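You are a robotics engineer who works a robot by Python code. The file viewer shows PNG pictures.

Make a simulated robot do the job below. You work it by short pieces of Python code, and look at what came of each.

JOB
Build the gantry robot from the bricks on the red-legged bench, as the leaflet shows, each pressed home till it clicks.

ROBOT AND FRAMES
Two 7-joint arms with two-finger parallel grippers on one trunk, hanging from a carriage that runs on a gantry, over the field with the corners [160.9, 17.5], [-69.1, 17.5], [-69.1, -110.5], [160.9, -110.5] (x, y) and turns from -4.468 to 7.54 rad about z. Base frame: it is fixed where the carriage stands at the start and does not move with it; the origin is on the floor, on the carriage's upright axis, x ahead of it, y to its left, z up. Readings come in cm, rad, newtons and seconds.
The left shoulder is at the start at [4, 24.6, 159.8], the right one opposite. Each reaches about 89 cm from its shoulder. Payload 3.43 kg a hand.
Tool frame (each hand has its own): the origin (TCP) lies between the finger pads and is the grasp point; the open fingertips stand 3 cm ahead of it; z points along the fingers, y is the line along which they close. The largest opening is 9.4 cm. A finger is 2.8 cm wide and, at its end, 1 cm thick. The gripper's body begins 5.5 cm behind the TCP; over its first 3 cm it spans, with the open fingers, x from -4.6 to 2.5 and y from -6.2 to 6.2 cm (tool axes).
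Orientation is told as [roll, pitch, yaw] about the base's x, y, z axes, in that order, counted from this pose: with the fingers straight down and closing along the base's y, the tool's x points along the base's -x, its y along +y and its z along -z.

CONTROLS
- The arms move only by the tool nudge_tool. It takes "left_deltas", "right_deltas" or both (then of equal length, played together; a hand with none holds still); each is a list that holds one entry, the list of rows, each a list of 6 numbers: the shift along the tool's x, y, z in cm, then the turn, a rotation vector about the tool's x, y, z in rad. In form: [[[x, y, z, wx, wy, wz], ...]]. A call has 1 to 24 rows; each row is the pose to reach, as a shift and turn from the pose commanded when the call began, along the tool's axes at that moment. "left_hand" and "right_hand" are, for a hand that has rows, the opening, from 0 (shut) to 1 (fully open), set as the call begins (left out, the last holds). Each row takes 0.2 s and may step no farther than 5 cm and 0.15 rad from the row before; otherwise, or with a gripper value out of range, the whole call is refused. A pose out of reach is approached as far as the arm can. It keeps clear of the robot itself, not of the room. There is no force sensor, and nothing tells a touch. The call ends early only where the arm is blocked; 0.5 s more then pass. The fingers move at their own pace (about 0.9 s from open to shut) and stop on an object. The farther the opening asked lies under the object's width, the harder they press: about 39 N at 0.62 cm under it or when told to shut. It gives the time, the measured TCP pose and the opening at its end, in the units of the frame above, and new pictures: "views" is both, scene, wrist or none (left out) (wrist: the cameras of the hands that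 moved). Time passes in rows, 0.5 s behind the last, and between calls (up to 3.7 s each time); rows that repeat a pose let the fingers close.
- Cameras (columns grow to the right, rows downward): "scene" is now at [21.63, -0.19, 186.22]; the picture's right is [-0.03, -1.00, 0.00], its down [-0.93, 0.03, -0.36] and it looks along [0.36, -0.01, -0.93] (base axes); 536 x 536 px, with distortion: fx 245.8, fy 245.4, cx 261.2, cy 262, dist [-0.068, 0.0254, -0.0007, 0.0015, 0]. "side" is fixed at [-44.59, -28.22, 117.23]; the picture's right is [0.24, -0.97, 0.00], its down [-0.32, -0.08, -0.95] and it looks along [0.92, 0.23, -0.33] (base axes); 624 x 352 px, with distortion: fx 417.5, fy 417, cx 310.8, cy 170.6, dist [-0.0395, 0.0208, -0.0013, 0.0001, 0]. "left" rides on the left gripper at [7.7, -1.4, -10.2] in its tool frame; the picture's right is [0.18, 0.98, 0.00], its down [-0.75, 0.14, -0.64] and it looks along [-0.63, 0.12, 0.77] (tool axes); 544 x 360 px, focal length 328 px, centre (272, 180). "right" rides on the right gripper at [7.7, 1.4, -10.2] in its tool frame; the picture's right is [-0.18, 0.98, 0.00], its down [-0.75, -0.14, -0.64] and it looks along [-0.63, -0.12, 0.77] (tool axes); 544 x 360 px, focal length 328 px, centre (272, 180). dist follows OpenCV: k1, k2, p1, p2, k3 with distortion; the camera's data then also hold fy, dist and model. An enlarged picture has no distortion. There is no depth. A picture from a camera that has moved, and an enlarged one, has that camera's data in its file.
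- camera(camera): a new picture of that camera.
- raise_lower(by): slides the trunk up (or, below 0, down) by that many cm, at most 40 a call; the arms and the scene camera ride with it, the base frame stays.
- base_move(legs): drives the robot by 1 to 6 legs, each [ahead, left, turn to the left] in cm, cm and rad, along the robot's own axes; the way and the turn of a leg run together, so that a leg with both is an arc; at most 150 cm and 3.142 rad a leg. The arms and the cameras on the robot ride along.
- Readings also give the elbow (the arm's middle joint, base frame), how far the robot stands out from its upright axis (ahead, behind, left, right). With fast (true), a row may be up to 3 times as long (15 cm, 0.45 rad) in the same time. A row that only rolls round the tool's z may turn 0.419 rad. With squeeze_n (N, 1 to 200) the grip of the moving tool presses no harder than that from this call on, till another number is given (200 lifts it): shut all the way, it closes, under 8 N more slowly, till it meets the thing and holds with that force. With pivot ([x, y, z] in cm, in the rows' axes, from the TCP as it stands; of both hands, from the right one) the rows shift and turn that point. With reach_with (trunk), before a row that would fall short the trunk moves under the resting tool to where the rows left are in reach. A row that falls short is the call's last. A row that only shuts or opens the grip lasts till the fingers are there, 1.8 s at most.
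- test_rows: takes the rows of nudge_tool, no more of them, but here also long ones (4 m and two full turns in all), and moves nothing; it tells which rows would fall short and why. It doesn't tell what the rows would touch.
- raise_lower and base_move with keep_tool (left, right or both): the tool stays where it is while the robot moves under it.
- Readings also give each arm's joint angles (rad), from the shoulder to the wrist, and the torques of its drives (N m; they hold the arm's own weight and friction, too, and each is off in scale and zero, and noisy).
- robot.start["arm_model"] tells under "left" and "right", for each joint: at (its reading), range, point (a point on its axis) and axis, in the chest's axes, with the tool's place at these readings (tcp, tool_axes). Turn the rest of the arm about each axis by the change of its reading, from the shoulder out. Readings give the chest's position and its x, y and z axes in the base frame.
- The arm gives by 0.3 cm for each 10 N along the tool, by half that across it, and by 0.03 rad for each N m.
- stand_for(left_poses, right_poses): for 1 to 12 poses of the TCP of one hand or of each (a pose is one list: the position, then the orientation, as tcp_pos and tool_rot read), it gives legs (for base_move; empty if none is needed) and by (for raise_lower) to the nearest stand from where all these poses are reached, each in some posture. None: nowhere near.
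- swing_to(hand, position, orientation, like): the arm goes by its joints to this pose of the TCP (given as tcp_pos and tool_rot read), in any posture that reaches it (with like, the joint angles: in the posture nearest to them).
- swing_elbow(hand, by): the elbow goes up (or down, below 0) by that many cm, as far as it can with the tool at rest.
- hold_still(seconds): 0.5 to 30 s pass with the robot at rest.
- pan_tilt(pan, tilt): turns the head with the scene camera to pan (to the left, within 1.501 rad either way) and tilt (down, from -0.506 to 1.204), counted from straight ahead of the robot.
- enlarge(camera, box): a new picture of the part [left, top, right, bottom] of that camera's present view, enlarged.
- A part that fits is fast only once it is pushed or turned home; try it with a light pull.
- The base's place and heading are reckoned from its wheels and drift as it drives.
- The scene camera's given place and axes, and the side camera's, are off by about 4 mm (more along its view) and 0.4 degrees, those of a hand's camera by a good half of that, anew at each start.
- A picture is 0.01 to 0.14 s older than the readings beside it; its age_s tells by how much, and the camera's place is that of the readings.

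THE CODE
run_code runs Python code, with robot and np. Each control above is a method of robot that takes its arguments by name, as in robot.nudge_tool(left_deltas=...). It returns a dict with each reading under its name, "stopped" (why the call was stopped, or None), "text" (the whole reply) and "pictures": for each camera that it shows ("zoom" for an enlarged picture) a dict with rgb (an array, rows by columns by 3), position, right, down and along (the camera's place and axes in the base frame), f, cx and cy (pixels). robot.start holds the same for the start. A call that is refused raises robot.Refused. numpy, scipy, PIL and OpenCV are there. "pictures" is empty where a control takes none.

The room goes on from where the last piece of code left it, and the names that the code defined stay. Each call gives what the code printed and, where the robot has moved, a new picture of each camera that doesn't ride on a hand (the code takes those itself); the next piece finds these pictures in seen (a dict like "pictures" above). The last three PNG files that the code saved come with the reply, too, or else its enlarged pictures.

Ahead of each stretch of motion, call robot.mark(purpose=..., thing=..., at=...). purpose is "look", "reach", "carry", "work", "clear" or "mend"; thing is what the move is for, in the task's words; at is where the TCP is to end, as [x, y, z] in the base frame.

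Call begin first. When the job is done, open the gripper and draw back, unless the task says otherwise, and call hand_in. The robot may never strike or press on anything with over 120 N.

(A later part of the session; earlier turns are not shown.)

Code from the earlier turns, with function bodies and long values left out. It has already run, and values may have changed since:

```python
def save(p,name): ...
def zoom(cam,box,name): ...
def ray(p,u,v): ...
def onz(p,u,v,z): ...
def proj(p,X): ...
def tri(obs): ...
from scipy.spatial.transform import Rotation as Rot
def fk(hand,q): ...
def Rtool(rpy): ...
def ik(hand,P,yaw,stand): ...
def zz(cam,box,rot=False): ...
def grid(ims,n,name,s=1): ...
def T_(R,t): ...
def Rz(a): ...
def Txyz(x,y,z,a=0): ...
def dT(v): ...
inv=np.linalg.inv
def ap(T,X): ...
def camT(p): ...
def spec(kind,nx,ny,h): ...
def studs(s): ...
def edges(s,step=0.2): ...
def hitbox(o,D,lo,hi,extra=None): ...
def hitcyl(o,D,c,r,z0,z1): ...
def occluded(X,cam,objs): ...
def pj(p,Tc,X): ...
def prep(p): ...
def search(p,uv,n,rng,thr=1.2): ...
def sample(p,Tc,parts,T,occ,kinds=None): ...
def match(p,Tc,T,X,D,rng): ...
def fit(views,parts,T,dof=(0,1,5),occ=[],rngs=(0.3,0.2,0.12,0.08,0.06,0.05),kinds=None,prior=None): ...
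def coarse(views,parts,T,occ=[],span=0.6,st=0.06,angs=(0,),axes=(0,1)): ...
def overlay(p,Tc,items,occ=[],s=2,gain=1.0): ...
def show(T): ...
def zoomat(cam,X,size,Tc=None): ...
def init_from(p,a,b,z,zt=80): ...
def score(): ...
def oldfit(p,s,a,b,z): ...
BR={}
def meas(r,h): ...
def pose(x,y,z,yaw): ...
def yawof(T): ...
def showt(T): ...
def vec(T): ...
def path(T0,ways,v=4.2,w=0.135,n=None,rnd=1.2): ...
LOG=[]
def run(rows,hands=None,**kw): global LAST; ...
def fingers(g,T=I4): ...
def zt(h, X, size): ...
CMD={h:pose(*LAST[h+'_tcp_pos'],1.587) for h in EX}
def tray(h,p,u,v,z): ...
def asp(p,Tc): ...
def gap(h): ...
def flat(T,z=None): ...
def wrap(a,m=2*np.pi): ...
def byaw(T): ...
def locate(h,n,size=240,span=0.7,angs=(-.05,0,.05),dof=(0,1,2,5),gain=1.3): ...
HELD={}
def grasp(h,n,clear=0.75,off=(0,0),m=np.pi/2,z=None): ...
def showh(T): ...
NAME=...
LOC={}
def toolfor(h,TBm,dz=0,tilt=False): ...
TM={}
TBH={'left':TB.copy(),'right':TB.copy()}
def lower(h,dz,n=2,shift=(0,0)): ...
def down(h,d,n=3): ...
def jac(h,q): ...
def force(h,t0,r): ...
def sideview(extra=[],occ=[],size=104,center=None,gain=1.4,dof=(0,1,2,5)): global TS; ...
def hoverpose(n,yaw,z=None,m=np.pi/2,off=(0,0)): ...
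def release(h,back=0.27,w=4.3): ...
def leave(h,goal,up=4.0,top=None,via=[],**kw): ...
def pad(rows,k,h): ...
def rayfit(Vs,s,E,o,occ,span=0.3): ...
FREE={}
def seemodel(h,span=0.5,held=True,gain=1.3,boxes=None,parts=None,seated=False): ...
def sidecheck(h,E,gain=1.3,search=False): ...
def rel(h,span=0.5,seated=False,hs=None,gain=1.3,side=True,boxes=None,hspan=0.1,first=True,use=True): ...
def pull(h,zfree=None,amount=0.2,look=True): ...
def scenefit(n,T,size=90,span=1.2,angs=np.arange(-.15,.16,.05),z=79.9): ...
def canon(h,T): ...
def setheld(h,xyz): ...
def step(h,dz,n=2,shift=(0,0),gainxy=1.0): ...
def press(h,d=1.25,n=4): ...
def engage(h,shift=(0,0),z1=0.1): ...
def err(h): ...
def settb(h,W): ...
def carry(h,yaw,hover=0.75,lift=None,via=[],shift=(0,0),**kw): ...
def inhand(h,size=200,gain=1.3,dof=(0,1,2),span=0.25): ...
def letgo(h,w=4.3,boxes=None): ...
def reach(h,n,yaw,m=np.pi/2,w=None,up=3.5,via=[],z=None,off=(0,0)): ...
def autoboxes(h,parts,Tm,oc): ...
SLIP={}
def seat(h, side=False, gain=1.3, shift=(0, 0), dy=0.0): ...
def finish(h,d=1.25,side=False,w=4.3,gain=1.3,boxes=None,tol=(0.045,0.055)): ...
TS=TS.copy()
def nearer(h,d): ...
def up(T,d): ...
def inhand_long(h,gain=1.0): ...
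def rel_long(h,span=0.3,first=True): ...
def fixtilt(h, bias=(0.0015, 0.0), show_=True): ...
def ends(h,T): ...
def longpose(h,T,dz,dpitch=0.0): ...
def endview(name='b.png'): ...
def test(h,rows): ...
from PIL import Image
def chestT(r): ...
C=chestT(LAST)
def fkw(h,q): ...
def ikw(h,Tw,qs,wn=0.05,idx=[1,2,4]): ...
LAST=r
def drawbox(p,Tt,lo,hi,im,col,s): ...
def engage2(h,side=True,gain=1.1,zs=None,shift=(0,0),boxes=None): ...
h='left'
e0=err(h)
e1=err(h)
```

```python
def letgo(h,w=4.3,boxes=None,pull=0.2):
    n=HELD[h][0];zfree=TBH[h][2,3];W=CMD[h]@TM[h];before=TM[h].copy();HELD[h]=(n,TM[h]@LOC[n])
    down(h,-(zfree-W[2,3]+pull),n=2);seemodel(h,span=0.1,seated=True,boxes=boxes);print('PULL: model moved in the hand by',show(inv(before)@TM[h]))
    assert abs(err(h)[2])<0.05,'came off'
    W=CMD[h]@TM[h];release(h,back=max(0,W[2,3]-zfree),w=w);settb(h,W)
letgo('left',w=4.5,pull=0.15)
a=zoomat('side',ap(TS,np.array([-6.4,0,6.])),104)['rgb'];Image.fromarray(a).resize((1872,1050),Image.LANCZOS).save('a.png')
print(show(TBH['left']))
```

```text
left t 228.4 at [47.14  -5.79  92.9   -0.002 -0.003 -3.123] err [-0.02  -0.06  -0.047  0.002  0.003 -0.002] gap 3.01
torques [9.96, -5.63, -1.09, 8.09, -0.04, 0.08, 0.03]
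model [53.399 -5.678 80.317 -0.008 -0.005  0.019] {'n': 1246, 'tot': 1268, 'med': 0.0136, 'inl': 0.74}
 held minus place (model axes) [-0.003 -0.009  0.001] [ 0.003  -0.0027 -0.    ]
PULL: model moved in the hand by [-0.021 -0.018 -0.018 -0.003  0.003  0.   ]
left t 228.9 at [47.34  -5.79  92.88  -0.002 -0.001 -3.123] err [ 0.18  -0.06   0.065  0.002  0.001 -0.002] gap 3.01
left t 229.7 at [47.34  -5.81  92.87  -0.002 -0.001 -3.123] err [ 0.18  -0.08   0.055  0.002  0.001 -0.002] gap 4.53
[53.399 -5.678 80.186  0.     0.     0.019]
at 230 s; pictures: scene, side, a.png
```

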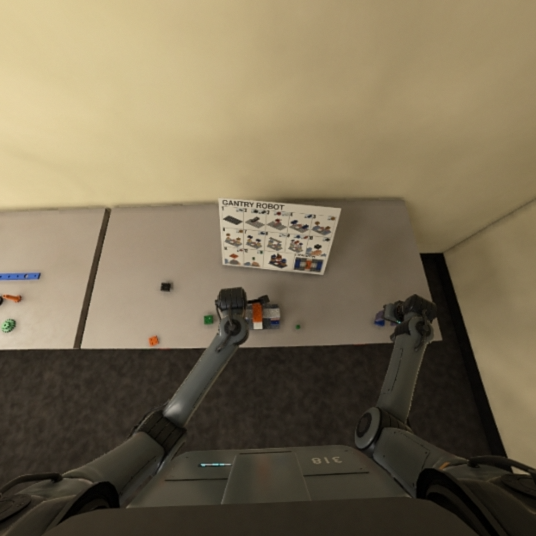

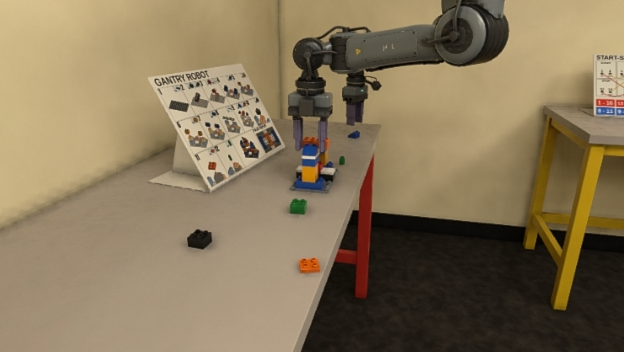

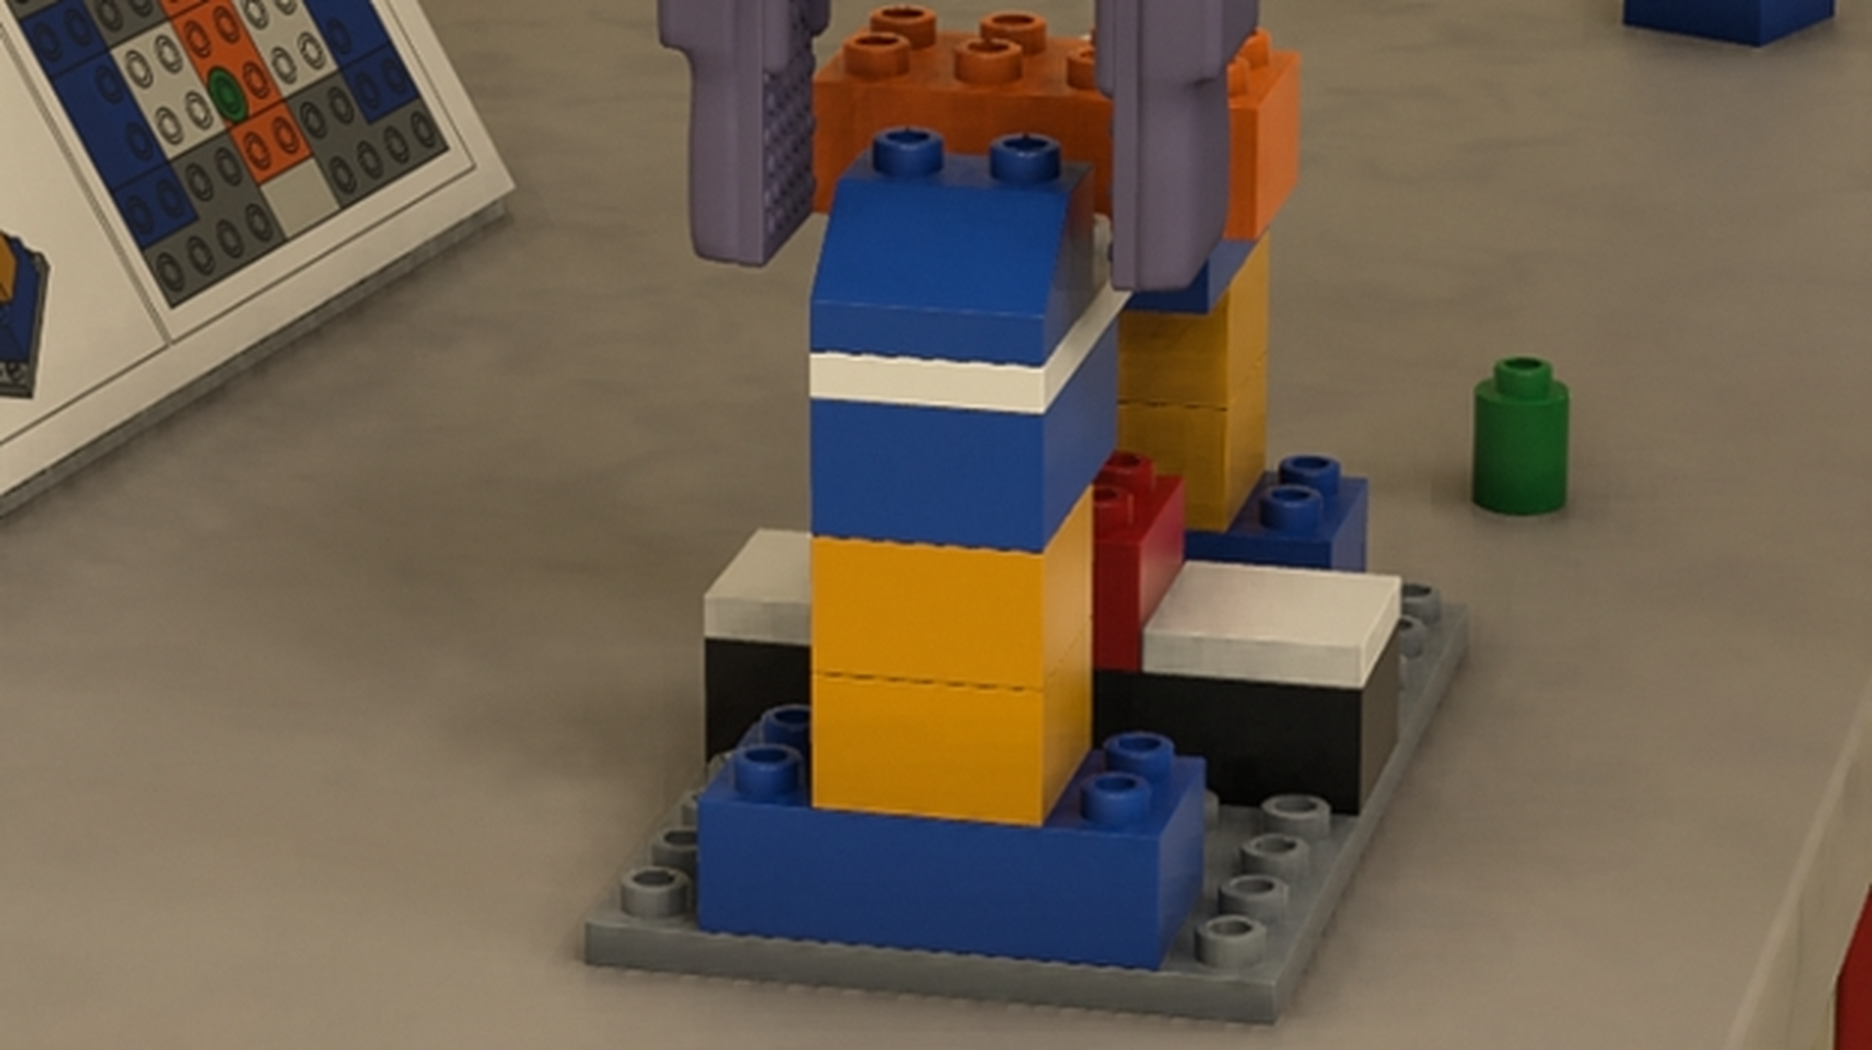

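```python
BR['k2'][:2,3]+=[0.2,0.15]
reach('left','k2',np.pi/2,w=4.7,up=3.5)
print(LAST['left_joint angles'])
i1=locate('left','k2',size=200,gain=2.0);i2=locate('right','s2',size=200)
grid([i1,i2],2,'a.png')
```

```text
to [15.56   6.911 88.02   0.     0.     1.507]
left t 233.5 at [15.52   6.84  88.05  -0.001  0.     1.509] err [-0.04  -0.071  0.03  -0.    -0.001  0.002] gap 4.73
[0.278, 0.159, 0.255, 1.011, -0.314, -1.307, -0.066]
k2 found [15.63   7.047 80.005  0.     0.    -0.06 ] {'n': 229, 'tot': 229, 'med': 0.0056, 'inl': 0.94} shift [0.07 0.14 0.11]
s2 found [100.265  -8.649  80.123   0.      0.      1.207] {'n': 165, 'tot': 167, 'med': 0.0096, 'inl': 0.93} shift [-0.03 -0.06  0.01]
at 233 s; pictures: scene, side, a.png
```

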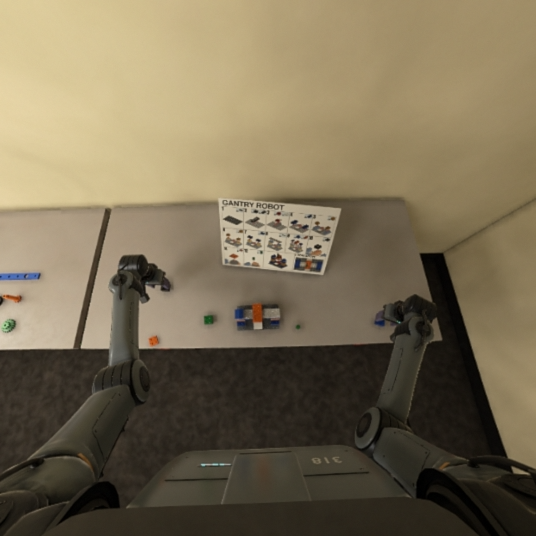

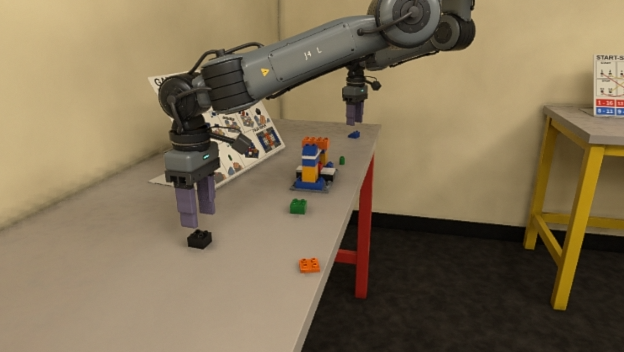

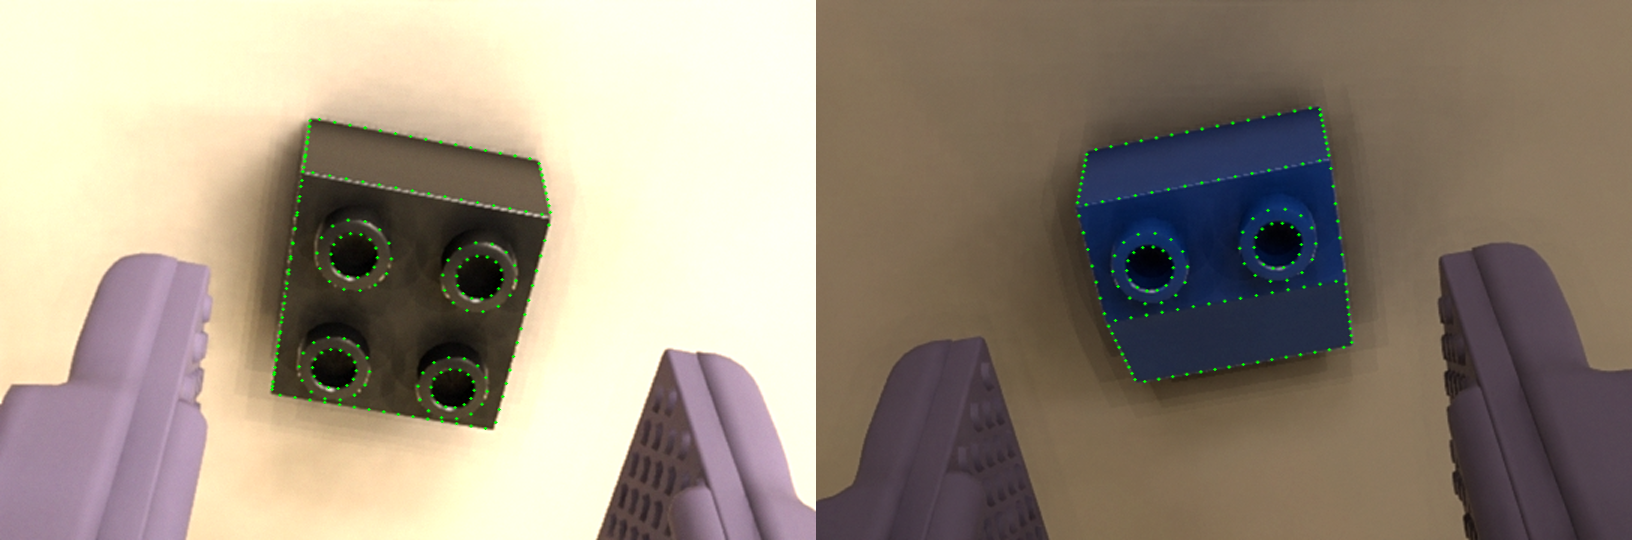

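```python
h='right'
grasp(h,'s2',clear=0.65,off=(-0.25,0),m=2*np.pi)
im=inhand(h,size=190)
print(show(TBH[h]))
assert 2.9<gap(h)<3.2
carry(h,0.0,hover=1.2,lift=95.8)
print(LAST['right_joint angles'])
E=rel(h,span=0.5,side=True,use=False,gain=1.3)
```

```text
right t 234.7 at [100.06   -9.08   83.62   -0.     -0.001   1.203] err [-0.118 -0.201 -0.13   0.001 -0.    -0.004] gap 4.68
right t 235.6 at [100.06   -9.08   83.61   -0.     -0.001   1.203] err [-0.118 -0.201 -0.14   0.001 -0.    -0.004] gap 3.04
s2 in hand [-0.333 -0.007  3.623] {'n': 114, 'tot': 117, 'med': 0.0127, 'inl': 0.87} | free fit [-0.333  0.01   3.618 -0.007 -0.005  0.005]
[53.459 -5.588 80.2    0.     0.     0.019]
right t 239.1 at [59.56  -5.83  93.86  -0.001  0.001  0.022] err [ 0.035 -0.362 -0.123 -0.001  0.001  0.003] gap 3.04
[0.0, -0.019, -0.707, 1.548, 0.871, -1.555, 1.401]
s2 in hand [-0.345 -0.006  3.651] {'n': 115, 'tot': 117, 'med': 0.0097, 'inl': 0.86} | free fit [-0.333 -0.008  3.633 -0.001  0.008  0.008]
model [53.09  -5.325 80.138  0.003 -0.002  0.013] {'n': 1004, 'tot': 1020, 'med': 0.0106, 'inl': 0.81}
 held minus place (model axes) [ 0.401 -0.201  1.218] [-0.0028  0.0023  0.0059]
 side model [53.751 -4.986 79.634  0.     0.     0.017] {'n': 1913, 'tot': 1989, 'med': 0.0164, 'inl': 0.63}
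 side view would shift by [-0.093  0.013  0.153] 39 [ 8.4 12.3 15.2 14.7 11.   7.2  5.   4.1  4.3  4.5  4.6  4.4  3.9]
 FINAL held minus place [ 0.401 -0.201  1.218] in hand [-0.345 -0.006  3.651  0.     0.    -0.   ]
at 239 s; pictures: scene, side, a.png
```

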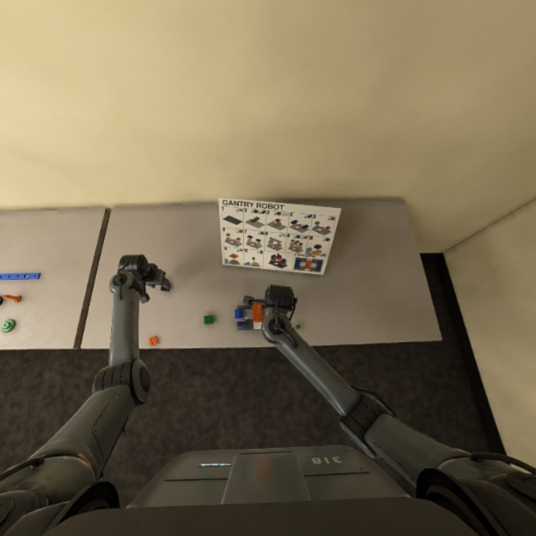

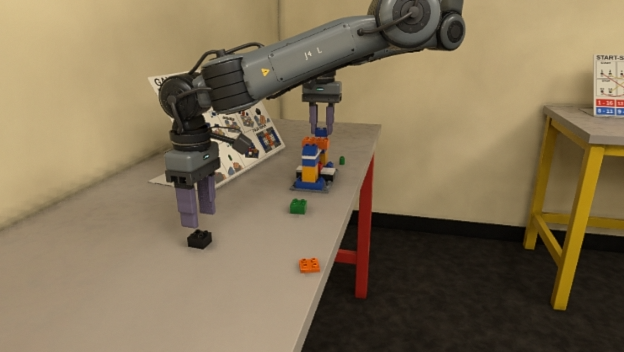

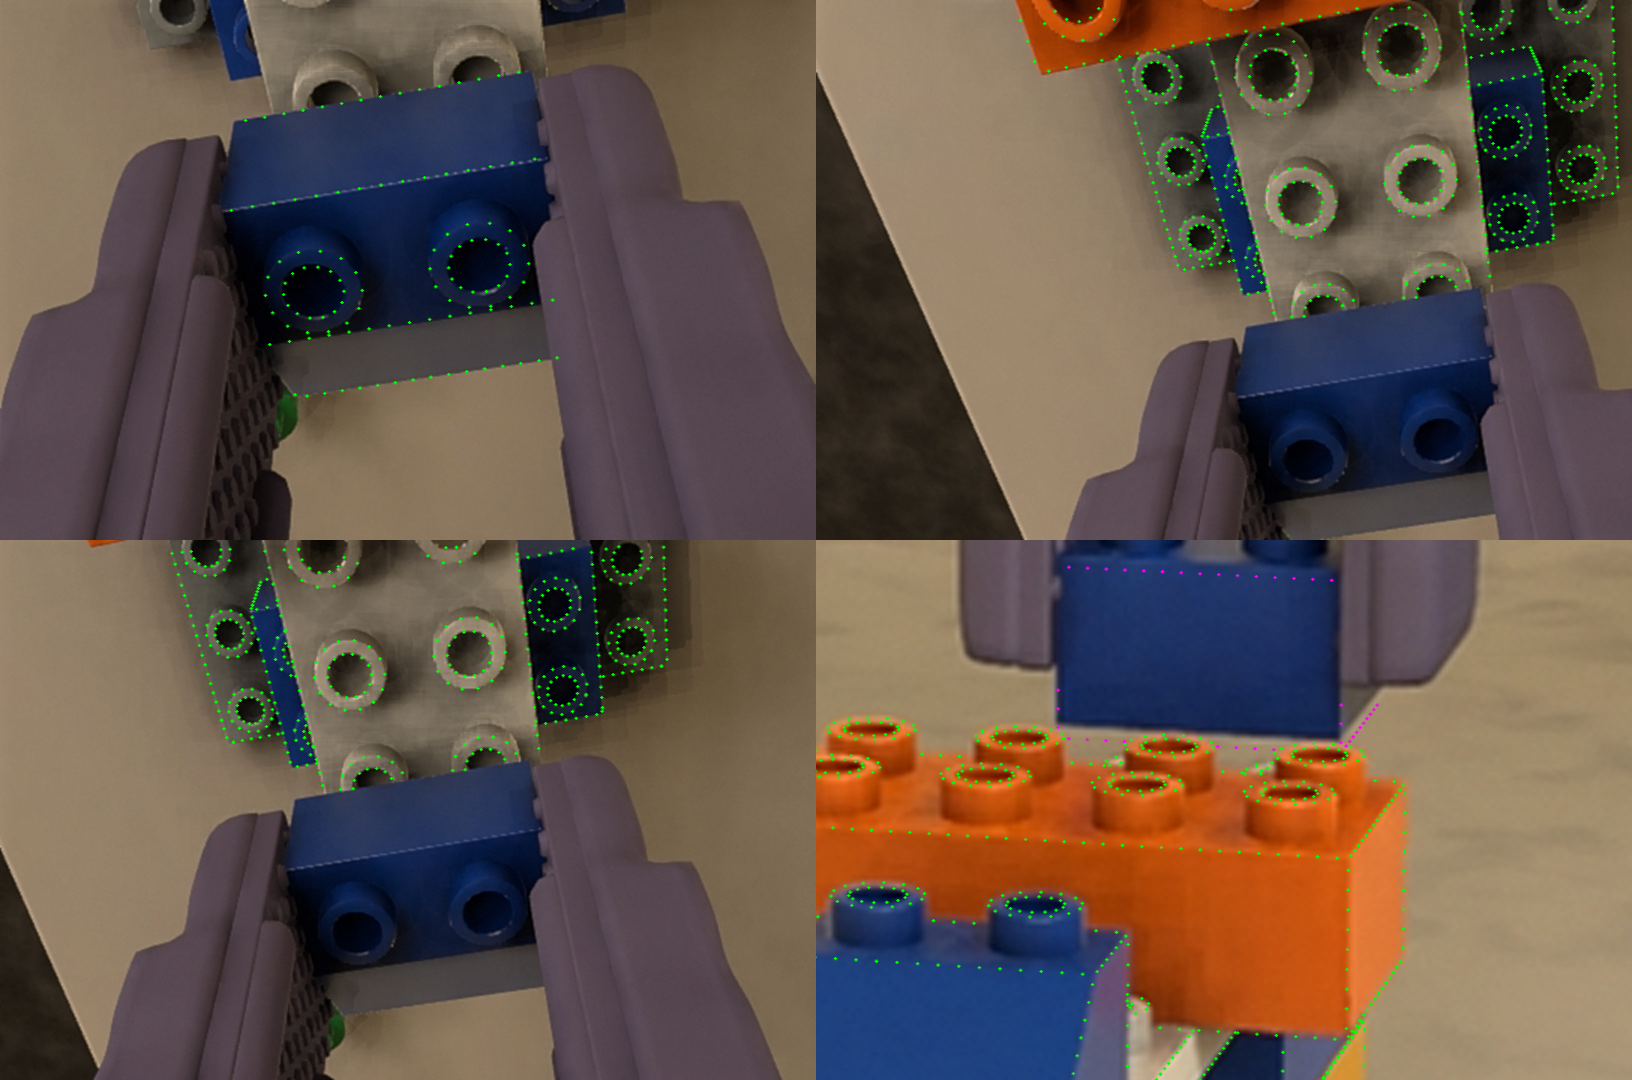

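```python
h='right';nearer(h,0.13);print(err(h))
robot.mark(purpose='carry',thing=NAME['s2'],at=[float(v) for v in toolfor(h,CMD[h]@TM[h])[:3,3]])
step(h,0.62,n=3);E=rel(h,span=0.25,first=False,side=True,gain=1.3)
```

```text
[ 0.33407035 -0.19083515  1.328631  ]
step [-0.335  0.19  -0.709] -0.0059
right t 240.0 at [59.12  -5.63  93.08  -0.001  0.002  0.013] err [-0.07  -0.352 -0.194 -0.001  0.002  0.   ] gap 3.04
force [-0.3  0.5  0.2]
model [53.152 -5.353 80.207  0.003 -0.001  0.015] {'n': 1032, 'tot': 1045, 'med': 0.012, 'inl': 0.85}
 held minus place (model axes) [-0.072  0.014  0.558] [-0.0028  0.0012 -0.0024]
 slip in the fingers [-0.01  -0.001  0.   ] {'n': 114, 'tot': 116, 'med': 0.015, 'inl': 0.79}
 side model [53.751 -4.986 79.635  0.     0.     0.017] {'n': 1903, 'tot': 1977, 'med': 0.0163, 'inl': 0.63}
 side view would shift by [ 0.021 -0.003 -0.034] 74 [ 3.3  4.8  6.9  8.4  8.7 10.  12.2 13.2 10.5  7.8  7.4  6.8  5.4]
 FINAL held minus place [-0.072  0.014  0.558] in hand [-0.277  0.004  3.541  0.     0.    -0.   ]
at 240 s; pictures: scene, side, a.png
```

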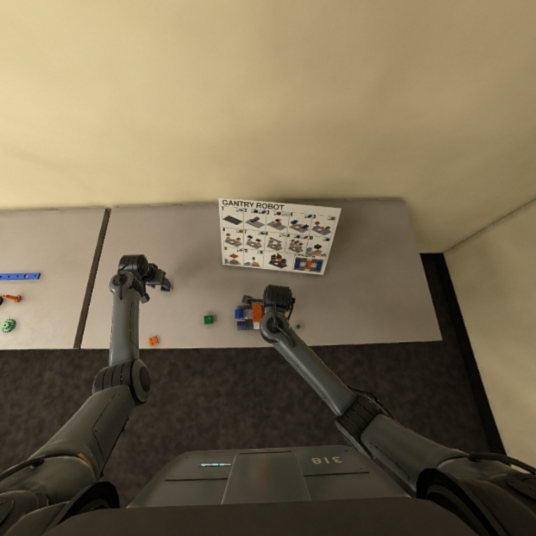

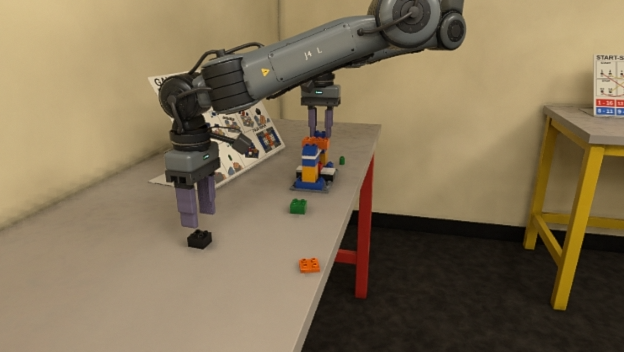

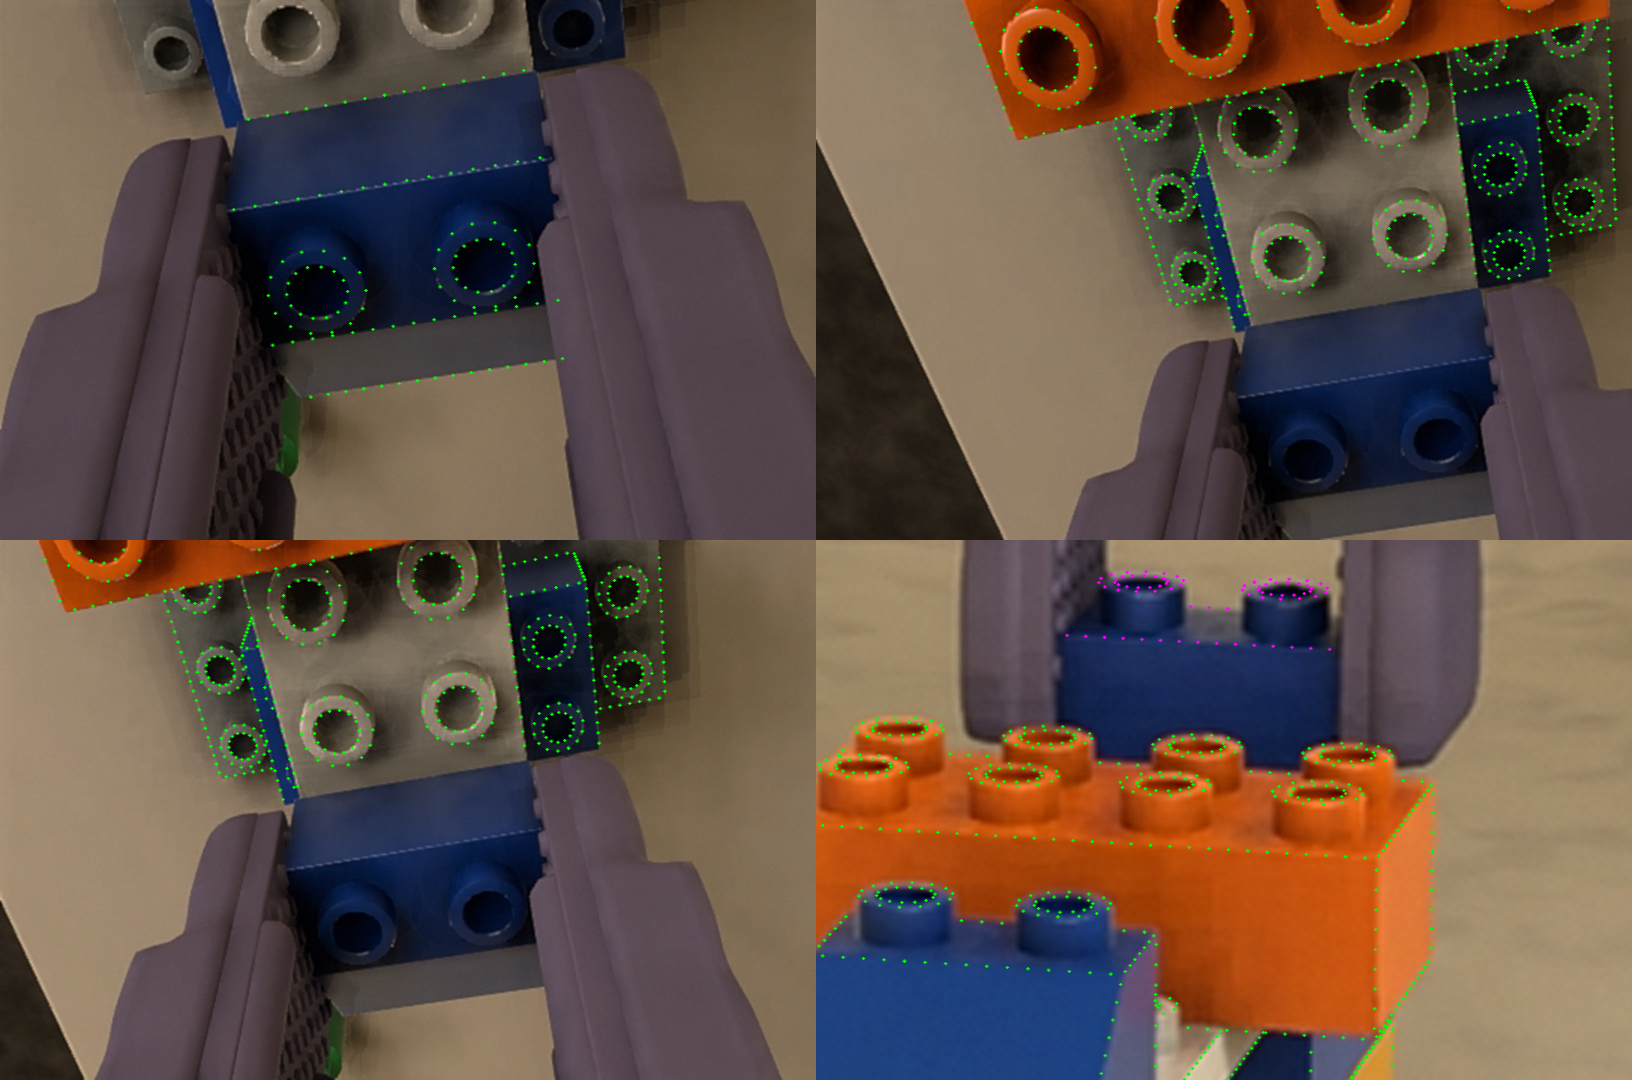

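```python
h='right';nearer(h,-0.025);print(err(h))
E=engage2(h,gain=1.3,zs=(0.5,0.38,0.1),shift=(0.01,0))
```

```text
[-0.05885557  0.01198335  0.53652766]
engage [ 0.07  -0.01  -0.436]
right t 240.9 at [59.38  -5.53  92.94  -0.001  0.004  0.013] err [ 0.12  -0.242  0.103 -0.001  0.004 -0.002] gap 3.04
force [ 0.3 -0.7 -5.8]
model [53.079 -5.447 79.911  0.001 -0.002  0.018] {'n': 1033, 'tot': 1046, 'med': 0.0118, 'inl': 0.84}
 held minus place (model axes) [0.092 0.062 0.392] [-0.0012  0.002  -0.0027]
 slip in the fingers [-0.007 -0.002  0.   ] {'n': 114, 'tot': 116, 'med': 0.0143, 'inl': 0.81}
 side model [53.751 -4.982 79.635  0.     0.     0.017] {'n': 1908, 'tot': 1977, 'med': 0.0179, 'inl': 0.62}
 side view would shift by [-0.005  0.001  0.009] 74 [ 4.9  7.   8.5  8.7  9.7 11.6 12.9 10.6  7.8  7.2  6.5  5.4  4.2]
 FINAL held minus place [0.092 0.062 0.392] in hand [-0.29   0.002  3.562 -0.     0.    -0.   ]
at 241 s; pictures: scene, side, a.png
```

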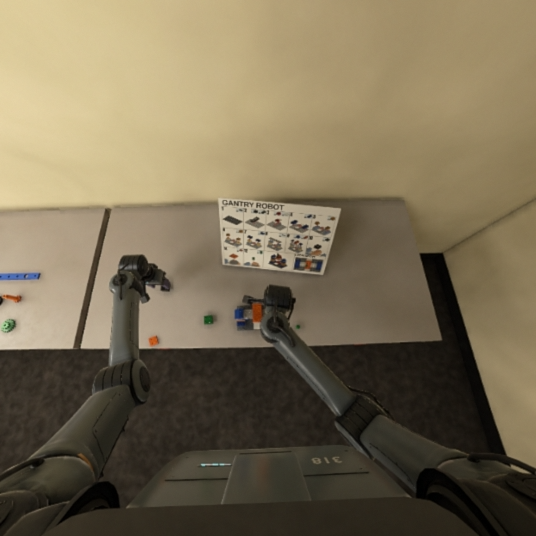

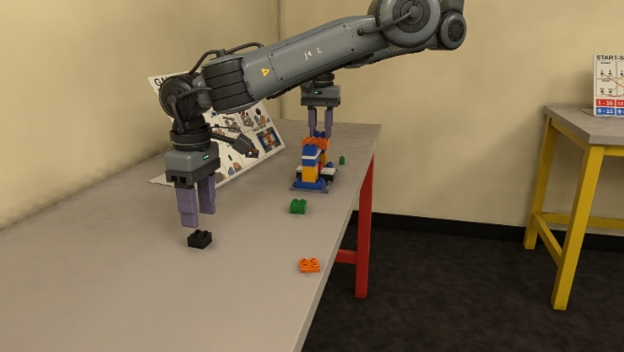

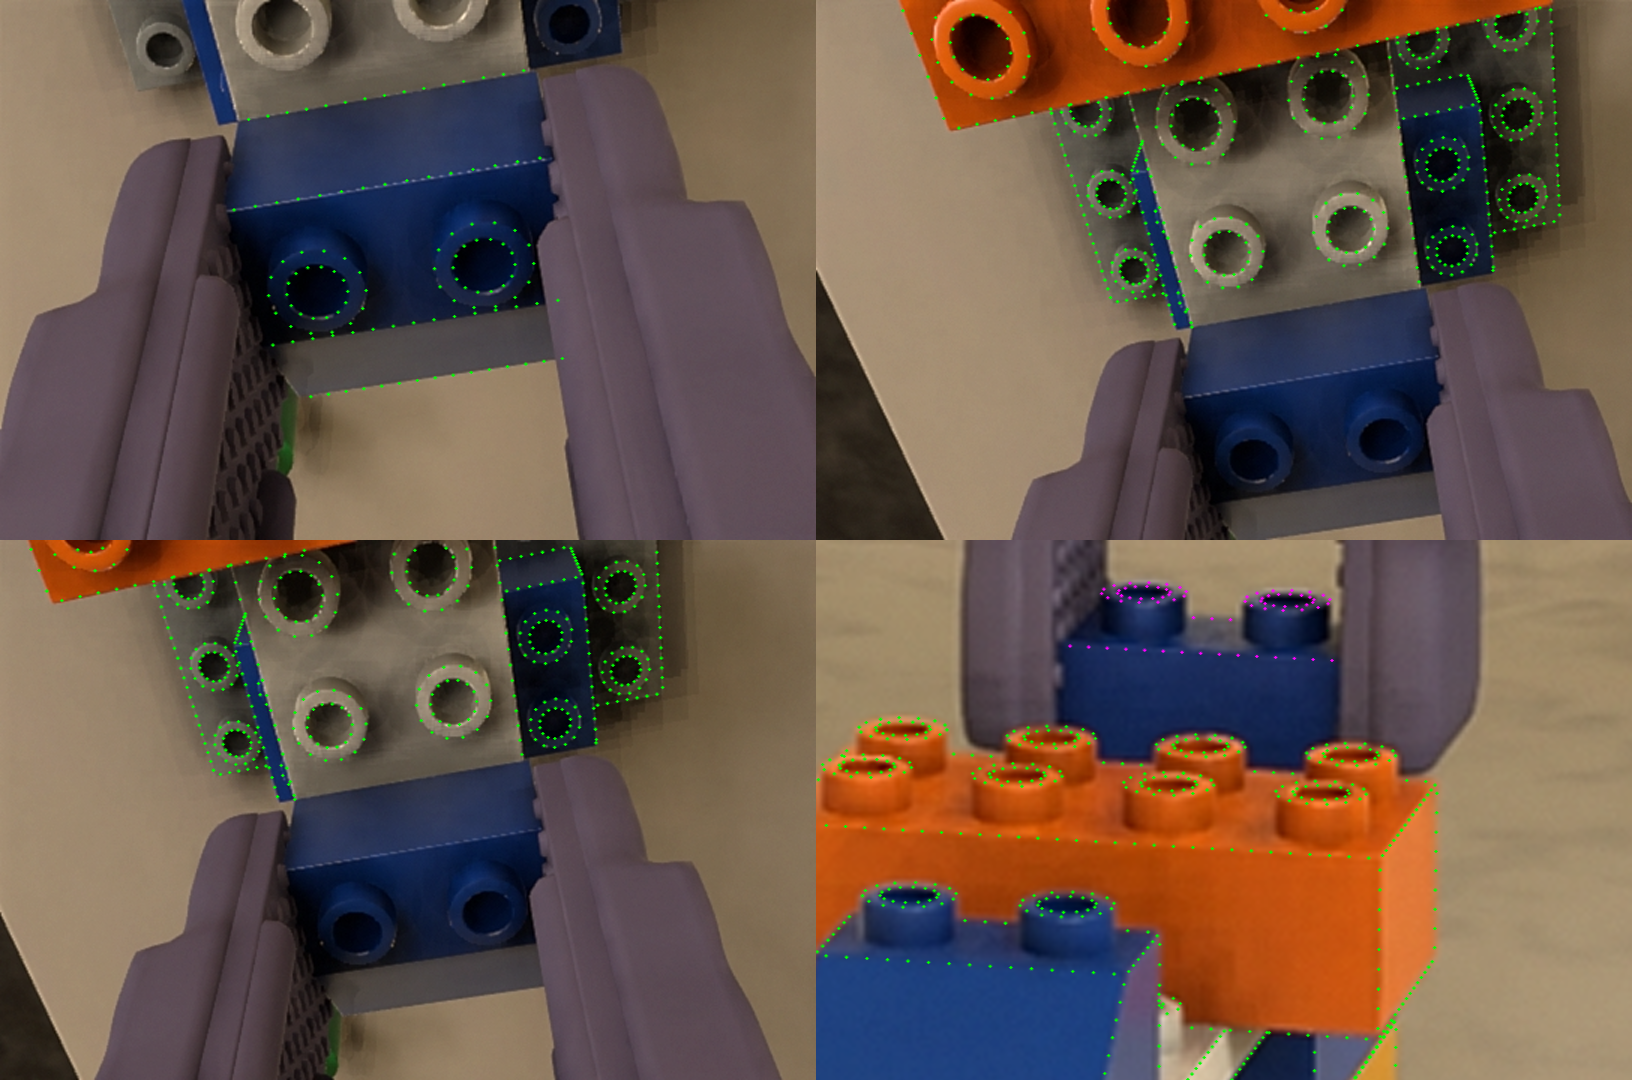

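```python
L=[l for l in LOG if l[0]=='right'][-3:]
for l in L: print(showt(l[1]),showt(l[2]),l[4],l[3])
J=jac('right',L[-1][4]);Rc=C[:3,:3]
np.set_printoptions(suppress=True,linewidth=160)
print((Rc@J[:3]*100*0.001).round(3))
Ji=np.linalg.pinv(np.vstack([Rc@J[:3]*100,30*Rc@J[3:]]))
for a,b in zip(L[:-1],L[1:]):
    d=np.r_[b[1][:3,3]-a[1][:3,3],30*Rot.from_matrix(b[1][:3,:3]@a[1][:3,:3].T).as_rotvec()]
    print('asked',(Ji@d*1000).round(1),'got',((np.array(b[4])-a[4])*1000).round(1))
for d in ([-.09,-.06,0,0,0,0],[0,0,-.2,0,0,0],[0,0,0.2,0,0,0]): print(d,(Ji@np.array(d)*1000).round(1))
```

```text
[59.525 -5.468 93.983  0.     0.     0.019] [59.56  -5.83  93.86  -0.001  0.001  0.022] [0.0, -0.019, -0.707, 1.548, 0.871, -1.555, 1.401] [9.07, -5.33, 0.33, 8.73, -0.25, 0.04, 0.02]
[59.19  -5.278 93.274  0.     0.     0.013] [59.12  -5.63  93.08  -0.001  0.002  0.013] [-0.003, -0.051, -0.682, 1.51, 0.859, -1.52, 1.4] [9.01, -5.55, -0.13, 8.87, -0.19, 0.1, 0.04]
[59.26  -5.288 92.837  0.     0.     0.015] [59.38  -5.53  92.94  -0.001  0.004  0.013] [-0.005, -0.054, -0.672, 1.506, 0.853, -1.515, 1.395] [7.2, -3.93, 0.26, 7.03, -0.29, 0.37, -0.03]
[[-0.001  0.057  0.032 -0.014  0.009  0.003  0.   ]
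 [ 0.057  0.001  0.018  0.019 -0.001  0.019 -0.   ]
 [ 0.032 -0.02  -0.002  0.033 -0.    -0.    -0.   ]]
asked [ -1.9 -25.7  21.9 -33.8 -13.3  29.8  -1.3] got [ -3. -32.  25. -38. -12.  35.  -1.]
asked [ -6.8  -9.7  15.7 -11.6 -10.7  16.8  -7. ] got [-2. -3. 10. -4. -6.  5. -5.]
[-0.09, -0.06, 0, 0, 0, 0] [-0.1 -0.2 -2.9 -0.2  1.3  0.1  1.6]
[0, 0, -0.2, 0, 0, 0] [-2.6 -5.   6.7 -6.1 -4.3  7.9 -2.2]
[0, 0, 0.2, 0, 0, 0] [ 2.6  5.  -6.7  6.1  4.3 -7.9  2.2]
at 241 s; pictures: none, as the robot has not moved
```

```python
def slide(h,ds,side=True,gain=1.3,boxes=None):
    S=CMD[h].copy();R=[]
    for d in ds:
        A=S.copy();A[:3,3]+=d;R.append(A)
    r=run({h:R});print('force',force(h,FREE[h],r))
    return rel(h,span=0.15,first=False,side=side,gain=gain,boxes=boxes)
h='right'
robot.mark(purpose='mend',thing=NAME['s2'],at=[float(v) for v in CMD[h][:3,3]+[-.09,-.06,-.03]])
E=slide(h,[(-0.05,-0.03,0.14),(-0.09,-0.06,0.1),(-0.09,-0.06,-0.03)])
```

```text
right t 241.9 at [59.29  -5.57  92.96   0.     0.002  0.015] err [ 0.12  -0.222  0.153 -0.     0.002 -0.   ] gap 3.04
force [-0.6  0.6 -4.6]
model [53.054 -5.44  79.981  0.    -0.001  0.016] {'n': 1024, 'tot': 1039, 'med': 0.0119, 'inl': 0.83}
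 held minus place (model axes) [0.015 0.001 0.299] [-0.0003  0.0008 -0.0006]
 slip in the fingers [-0.007 -0.001  0.   ] {'n': 114, 'tot': 116, 'med': 0.0144, 'inl': 0.81}
 side model [53.751 -4.97  79.639  0.     0.     0.017] {'n': 1904, 'tot': 1976, 'med': 0.0173, 'inl': 0.63}
 side view would shift by [-0.005  0.001  0.009] 75 [ 5.   7.1  8.5  8.8  9.7 11.7 12.5 10.3  7.8  6.9  6.2  5.   4. ]
 FINAL held minus place [0.015 0.001 0.299] in hand [-0.29   0.002  3.562 -0.     0.    -0.   ]
at 242 s; pictures: scene, side, a.png
```

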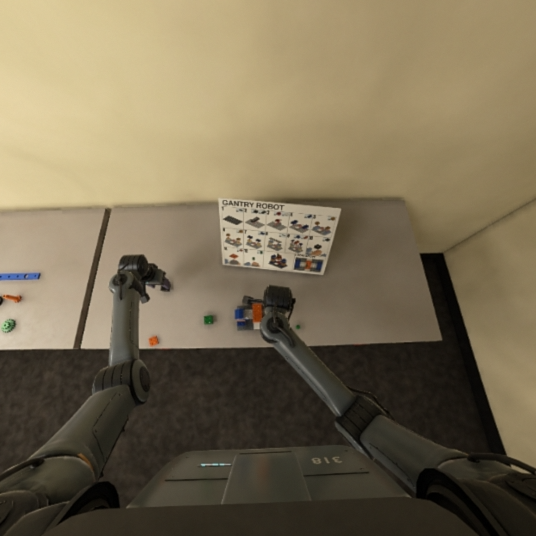

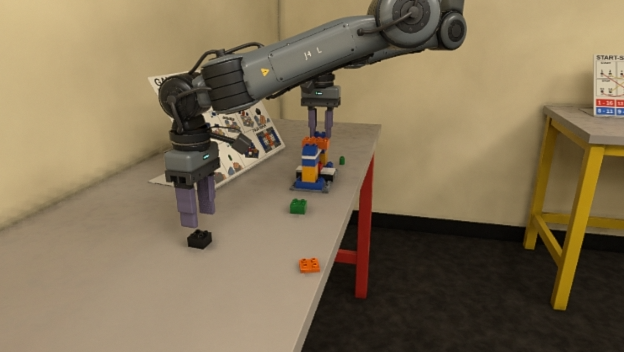

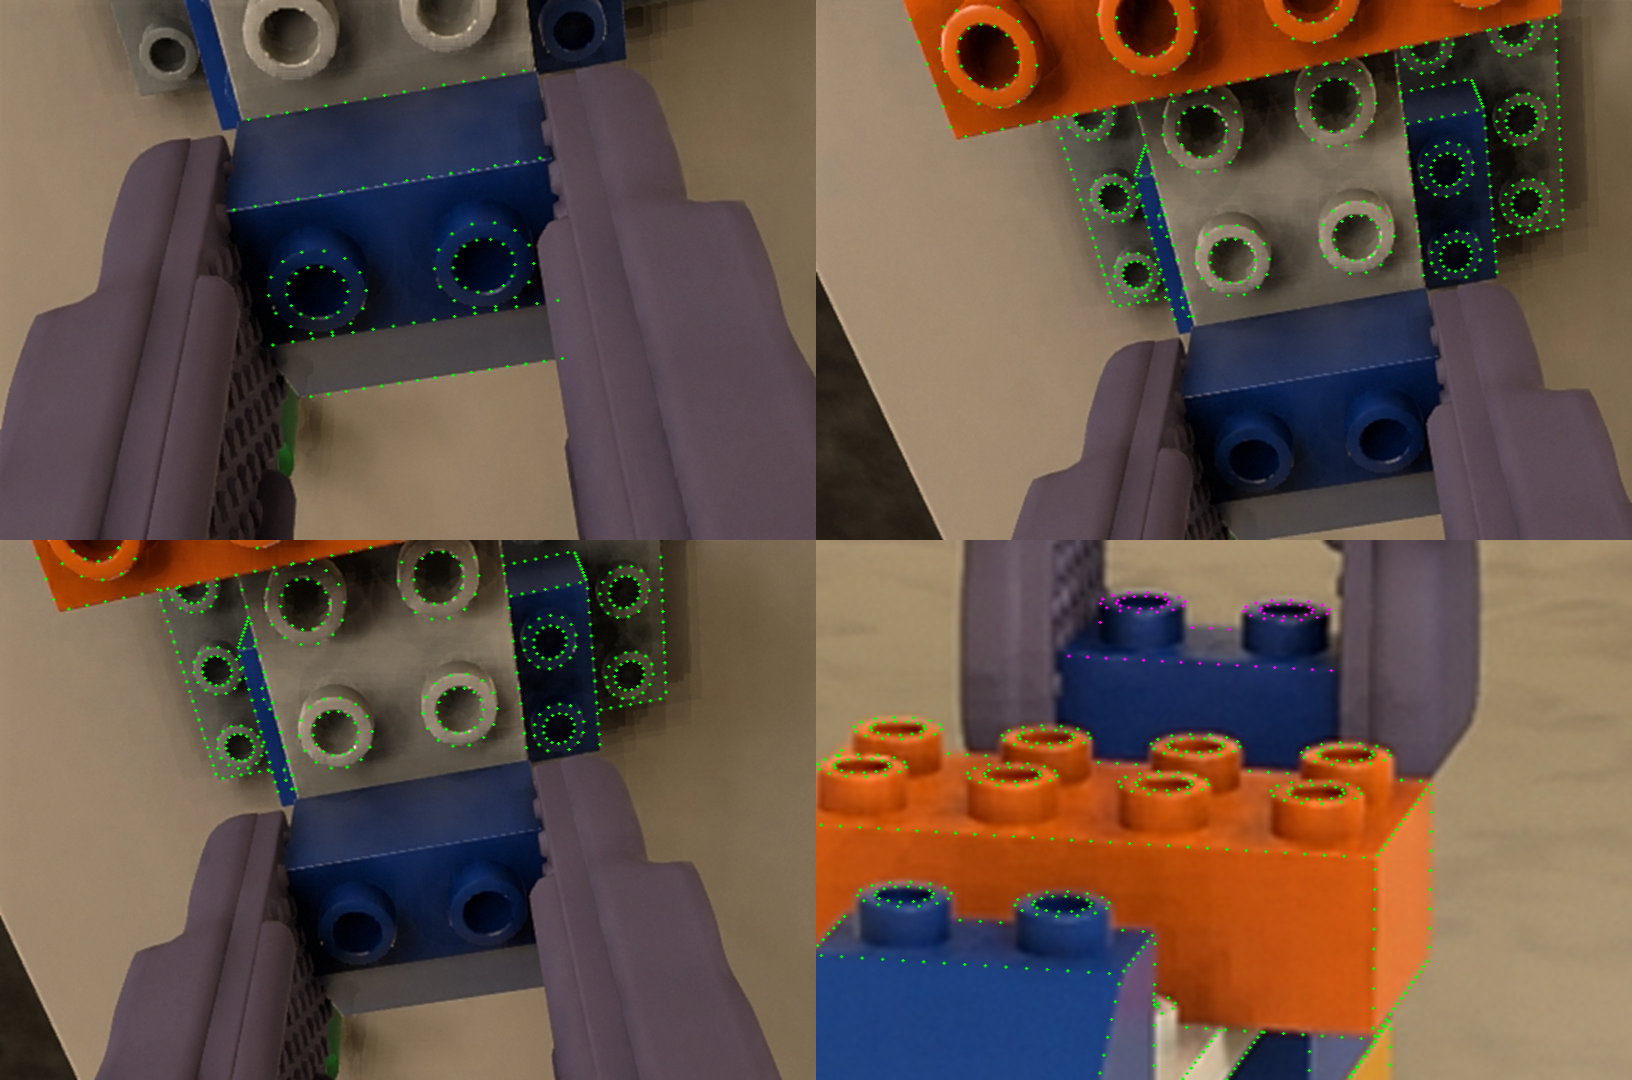

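```python
h='right';e0=err(h)
press(h,1.15);E=rel(h,span=0.15,first=False,side=True,gain=1.3);e1=err(h);print('DROP',round(e0[2]-e1[2],3),SLIP[h])
assert e1[2]<0.06 and e0[2]-e1[2]>0.29 and SLIP[h][0]<0.035,'not home'
letgo(h,w=4.5,pull=0.18)
```

```text
right t 242.9 at [59.15  -5.55  92.55  -0.005  0.     0.013] err [-0.02  -0.202  0.893 -0.005 -0.    -0.002] gap 3.04
torques [3.83, -1.98, 1.37, 0.93, -0.69, 1.75, 0.03]
force [  8.6   4.  -30.9]
model [53.03  -5.419 79.174  0.003  0.002  0.015] {'n': 1019, 'tot': 1031, 'med': 0.0119, 'inl': 0.83}
 held minus place (model axes) [ 0.014  0.009 -0.026] [-0.0029 -0.0019  0.0006]
 slip in the fingers [-0.    -0.003  0.   ] {'n': 99, 'tot': 101, 'med': 0.0131, 'inl': 0.83}
 side model [53.751 -4.954 79.636  0.     0.     0.017] {'n': 1911, 'tot': 1977, 'med': 0.0201, 'inl': 0.58}
 side view would shift by [-0.005  0.001  0.009] 75 [ 4.8  6.9  8.3  8.4  9.4 11.2 12.6 11.   8.   7.   6.1  5.2  4.1]
 FINAL held minus place [ 0.014  0.009 -0.026] in hand [-0.29   0.002  3.562 -0.    -0.    -0.   ]
DROP 0.325 (np.float64(0.003227829081877136), 0.83)
right t 243.7 at [59.34  -5.58  92.66   0.    -0.001  0.015] err [ 0.17  -0.232 -0.211  0.    -0.001 -0.   ] gap 3.04
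torques [10.36, -6.17, -0.02, 8.98, -0.14, -0.09, 0.04]
model [53.067 -5.404 80.359  0.003 -0.002  0.013] {'n': 1020, 'tot': 1027, 'med': 0.012, 'inl': 0.84}
 held minus place (model axes) [-0.004 -0.008  0.005] [0.0001 0.0037 0.0011]
PULL: model moved in the hand by [ 0.037  0.014 -0.029 -0.    -0.004 -0.001]
right t 244.3 at [59.13  -5.55  92.55  -0.003  0.001  0.014] err [-0.04  -0.202 -0.17  -0.003  0.001 -0.001] gap 3.04
right t 245.0 at [59.12  -5.56  92.57  -0.003  0.001  0.014] err [-0.05  -0.212 -0.15  -0.003  0.001 -0.001] gap 4.57
at 245 s; pictures: scene, side, a.png
```

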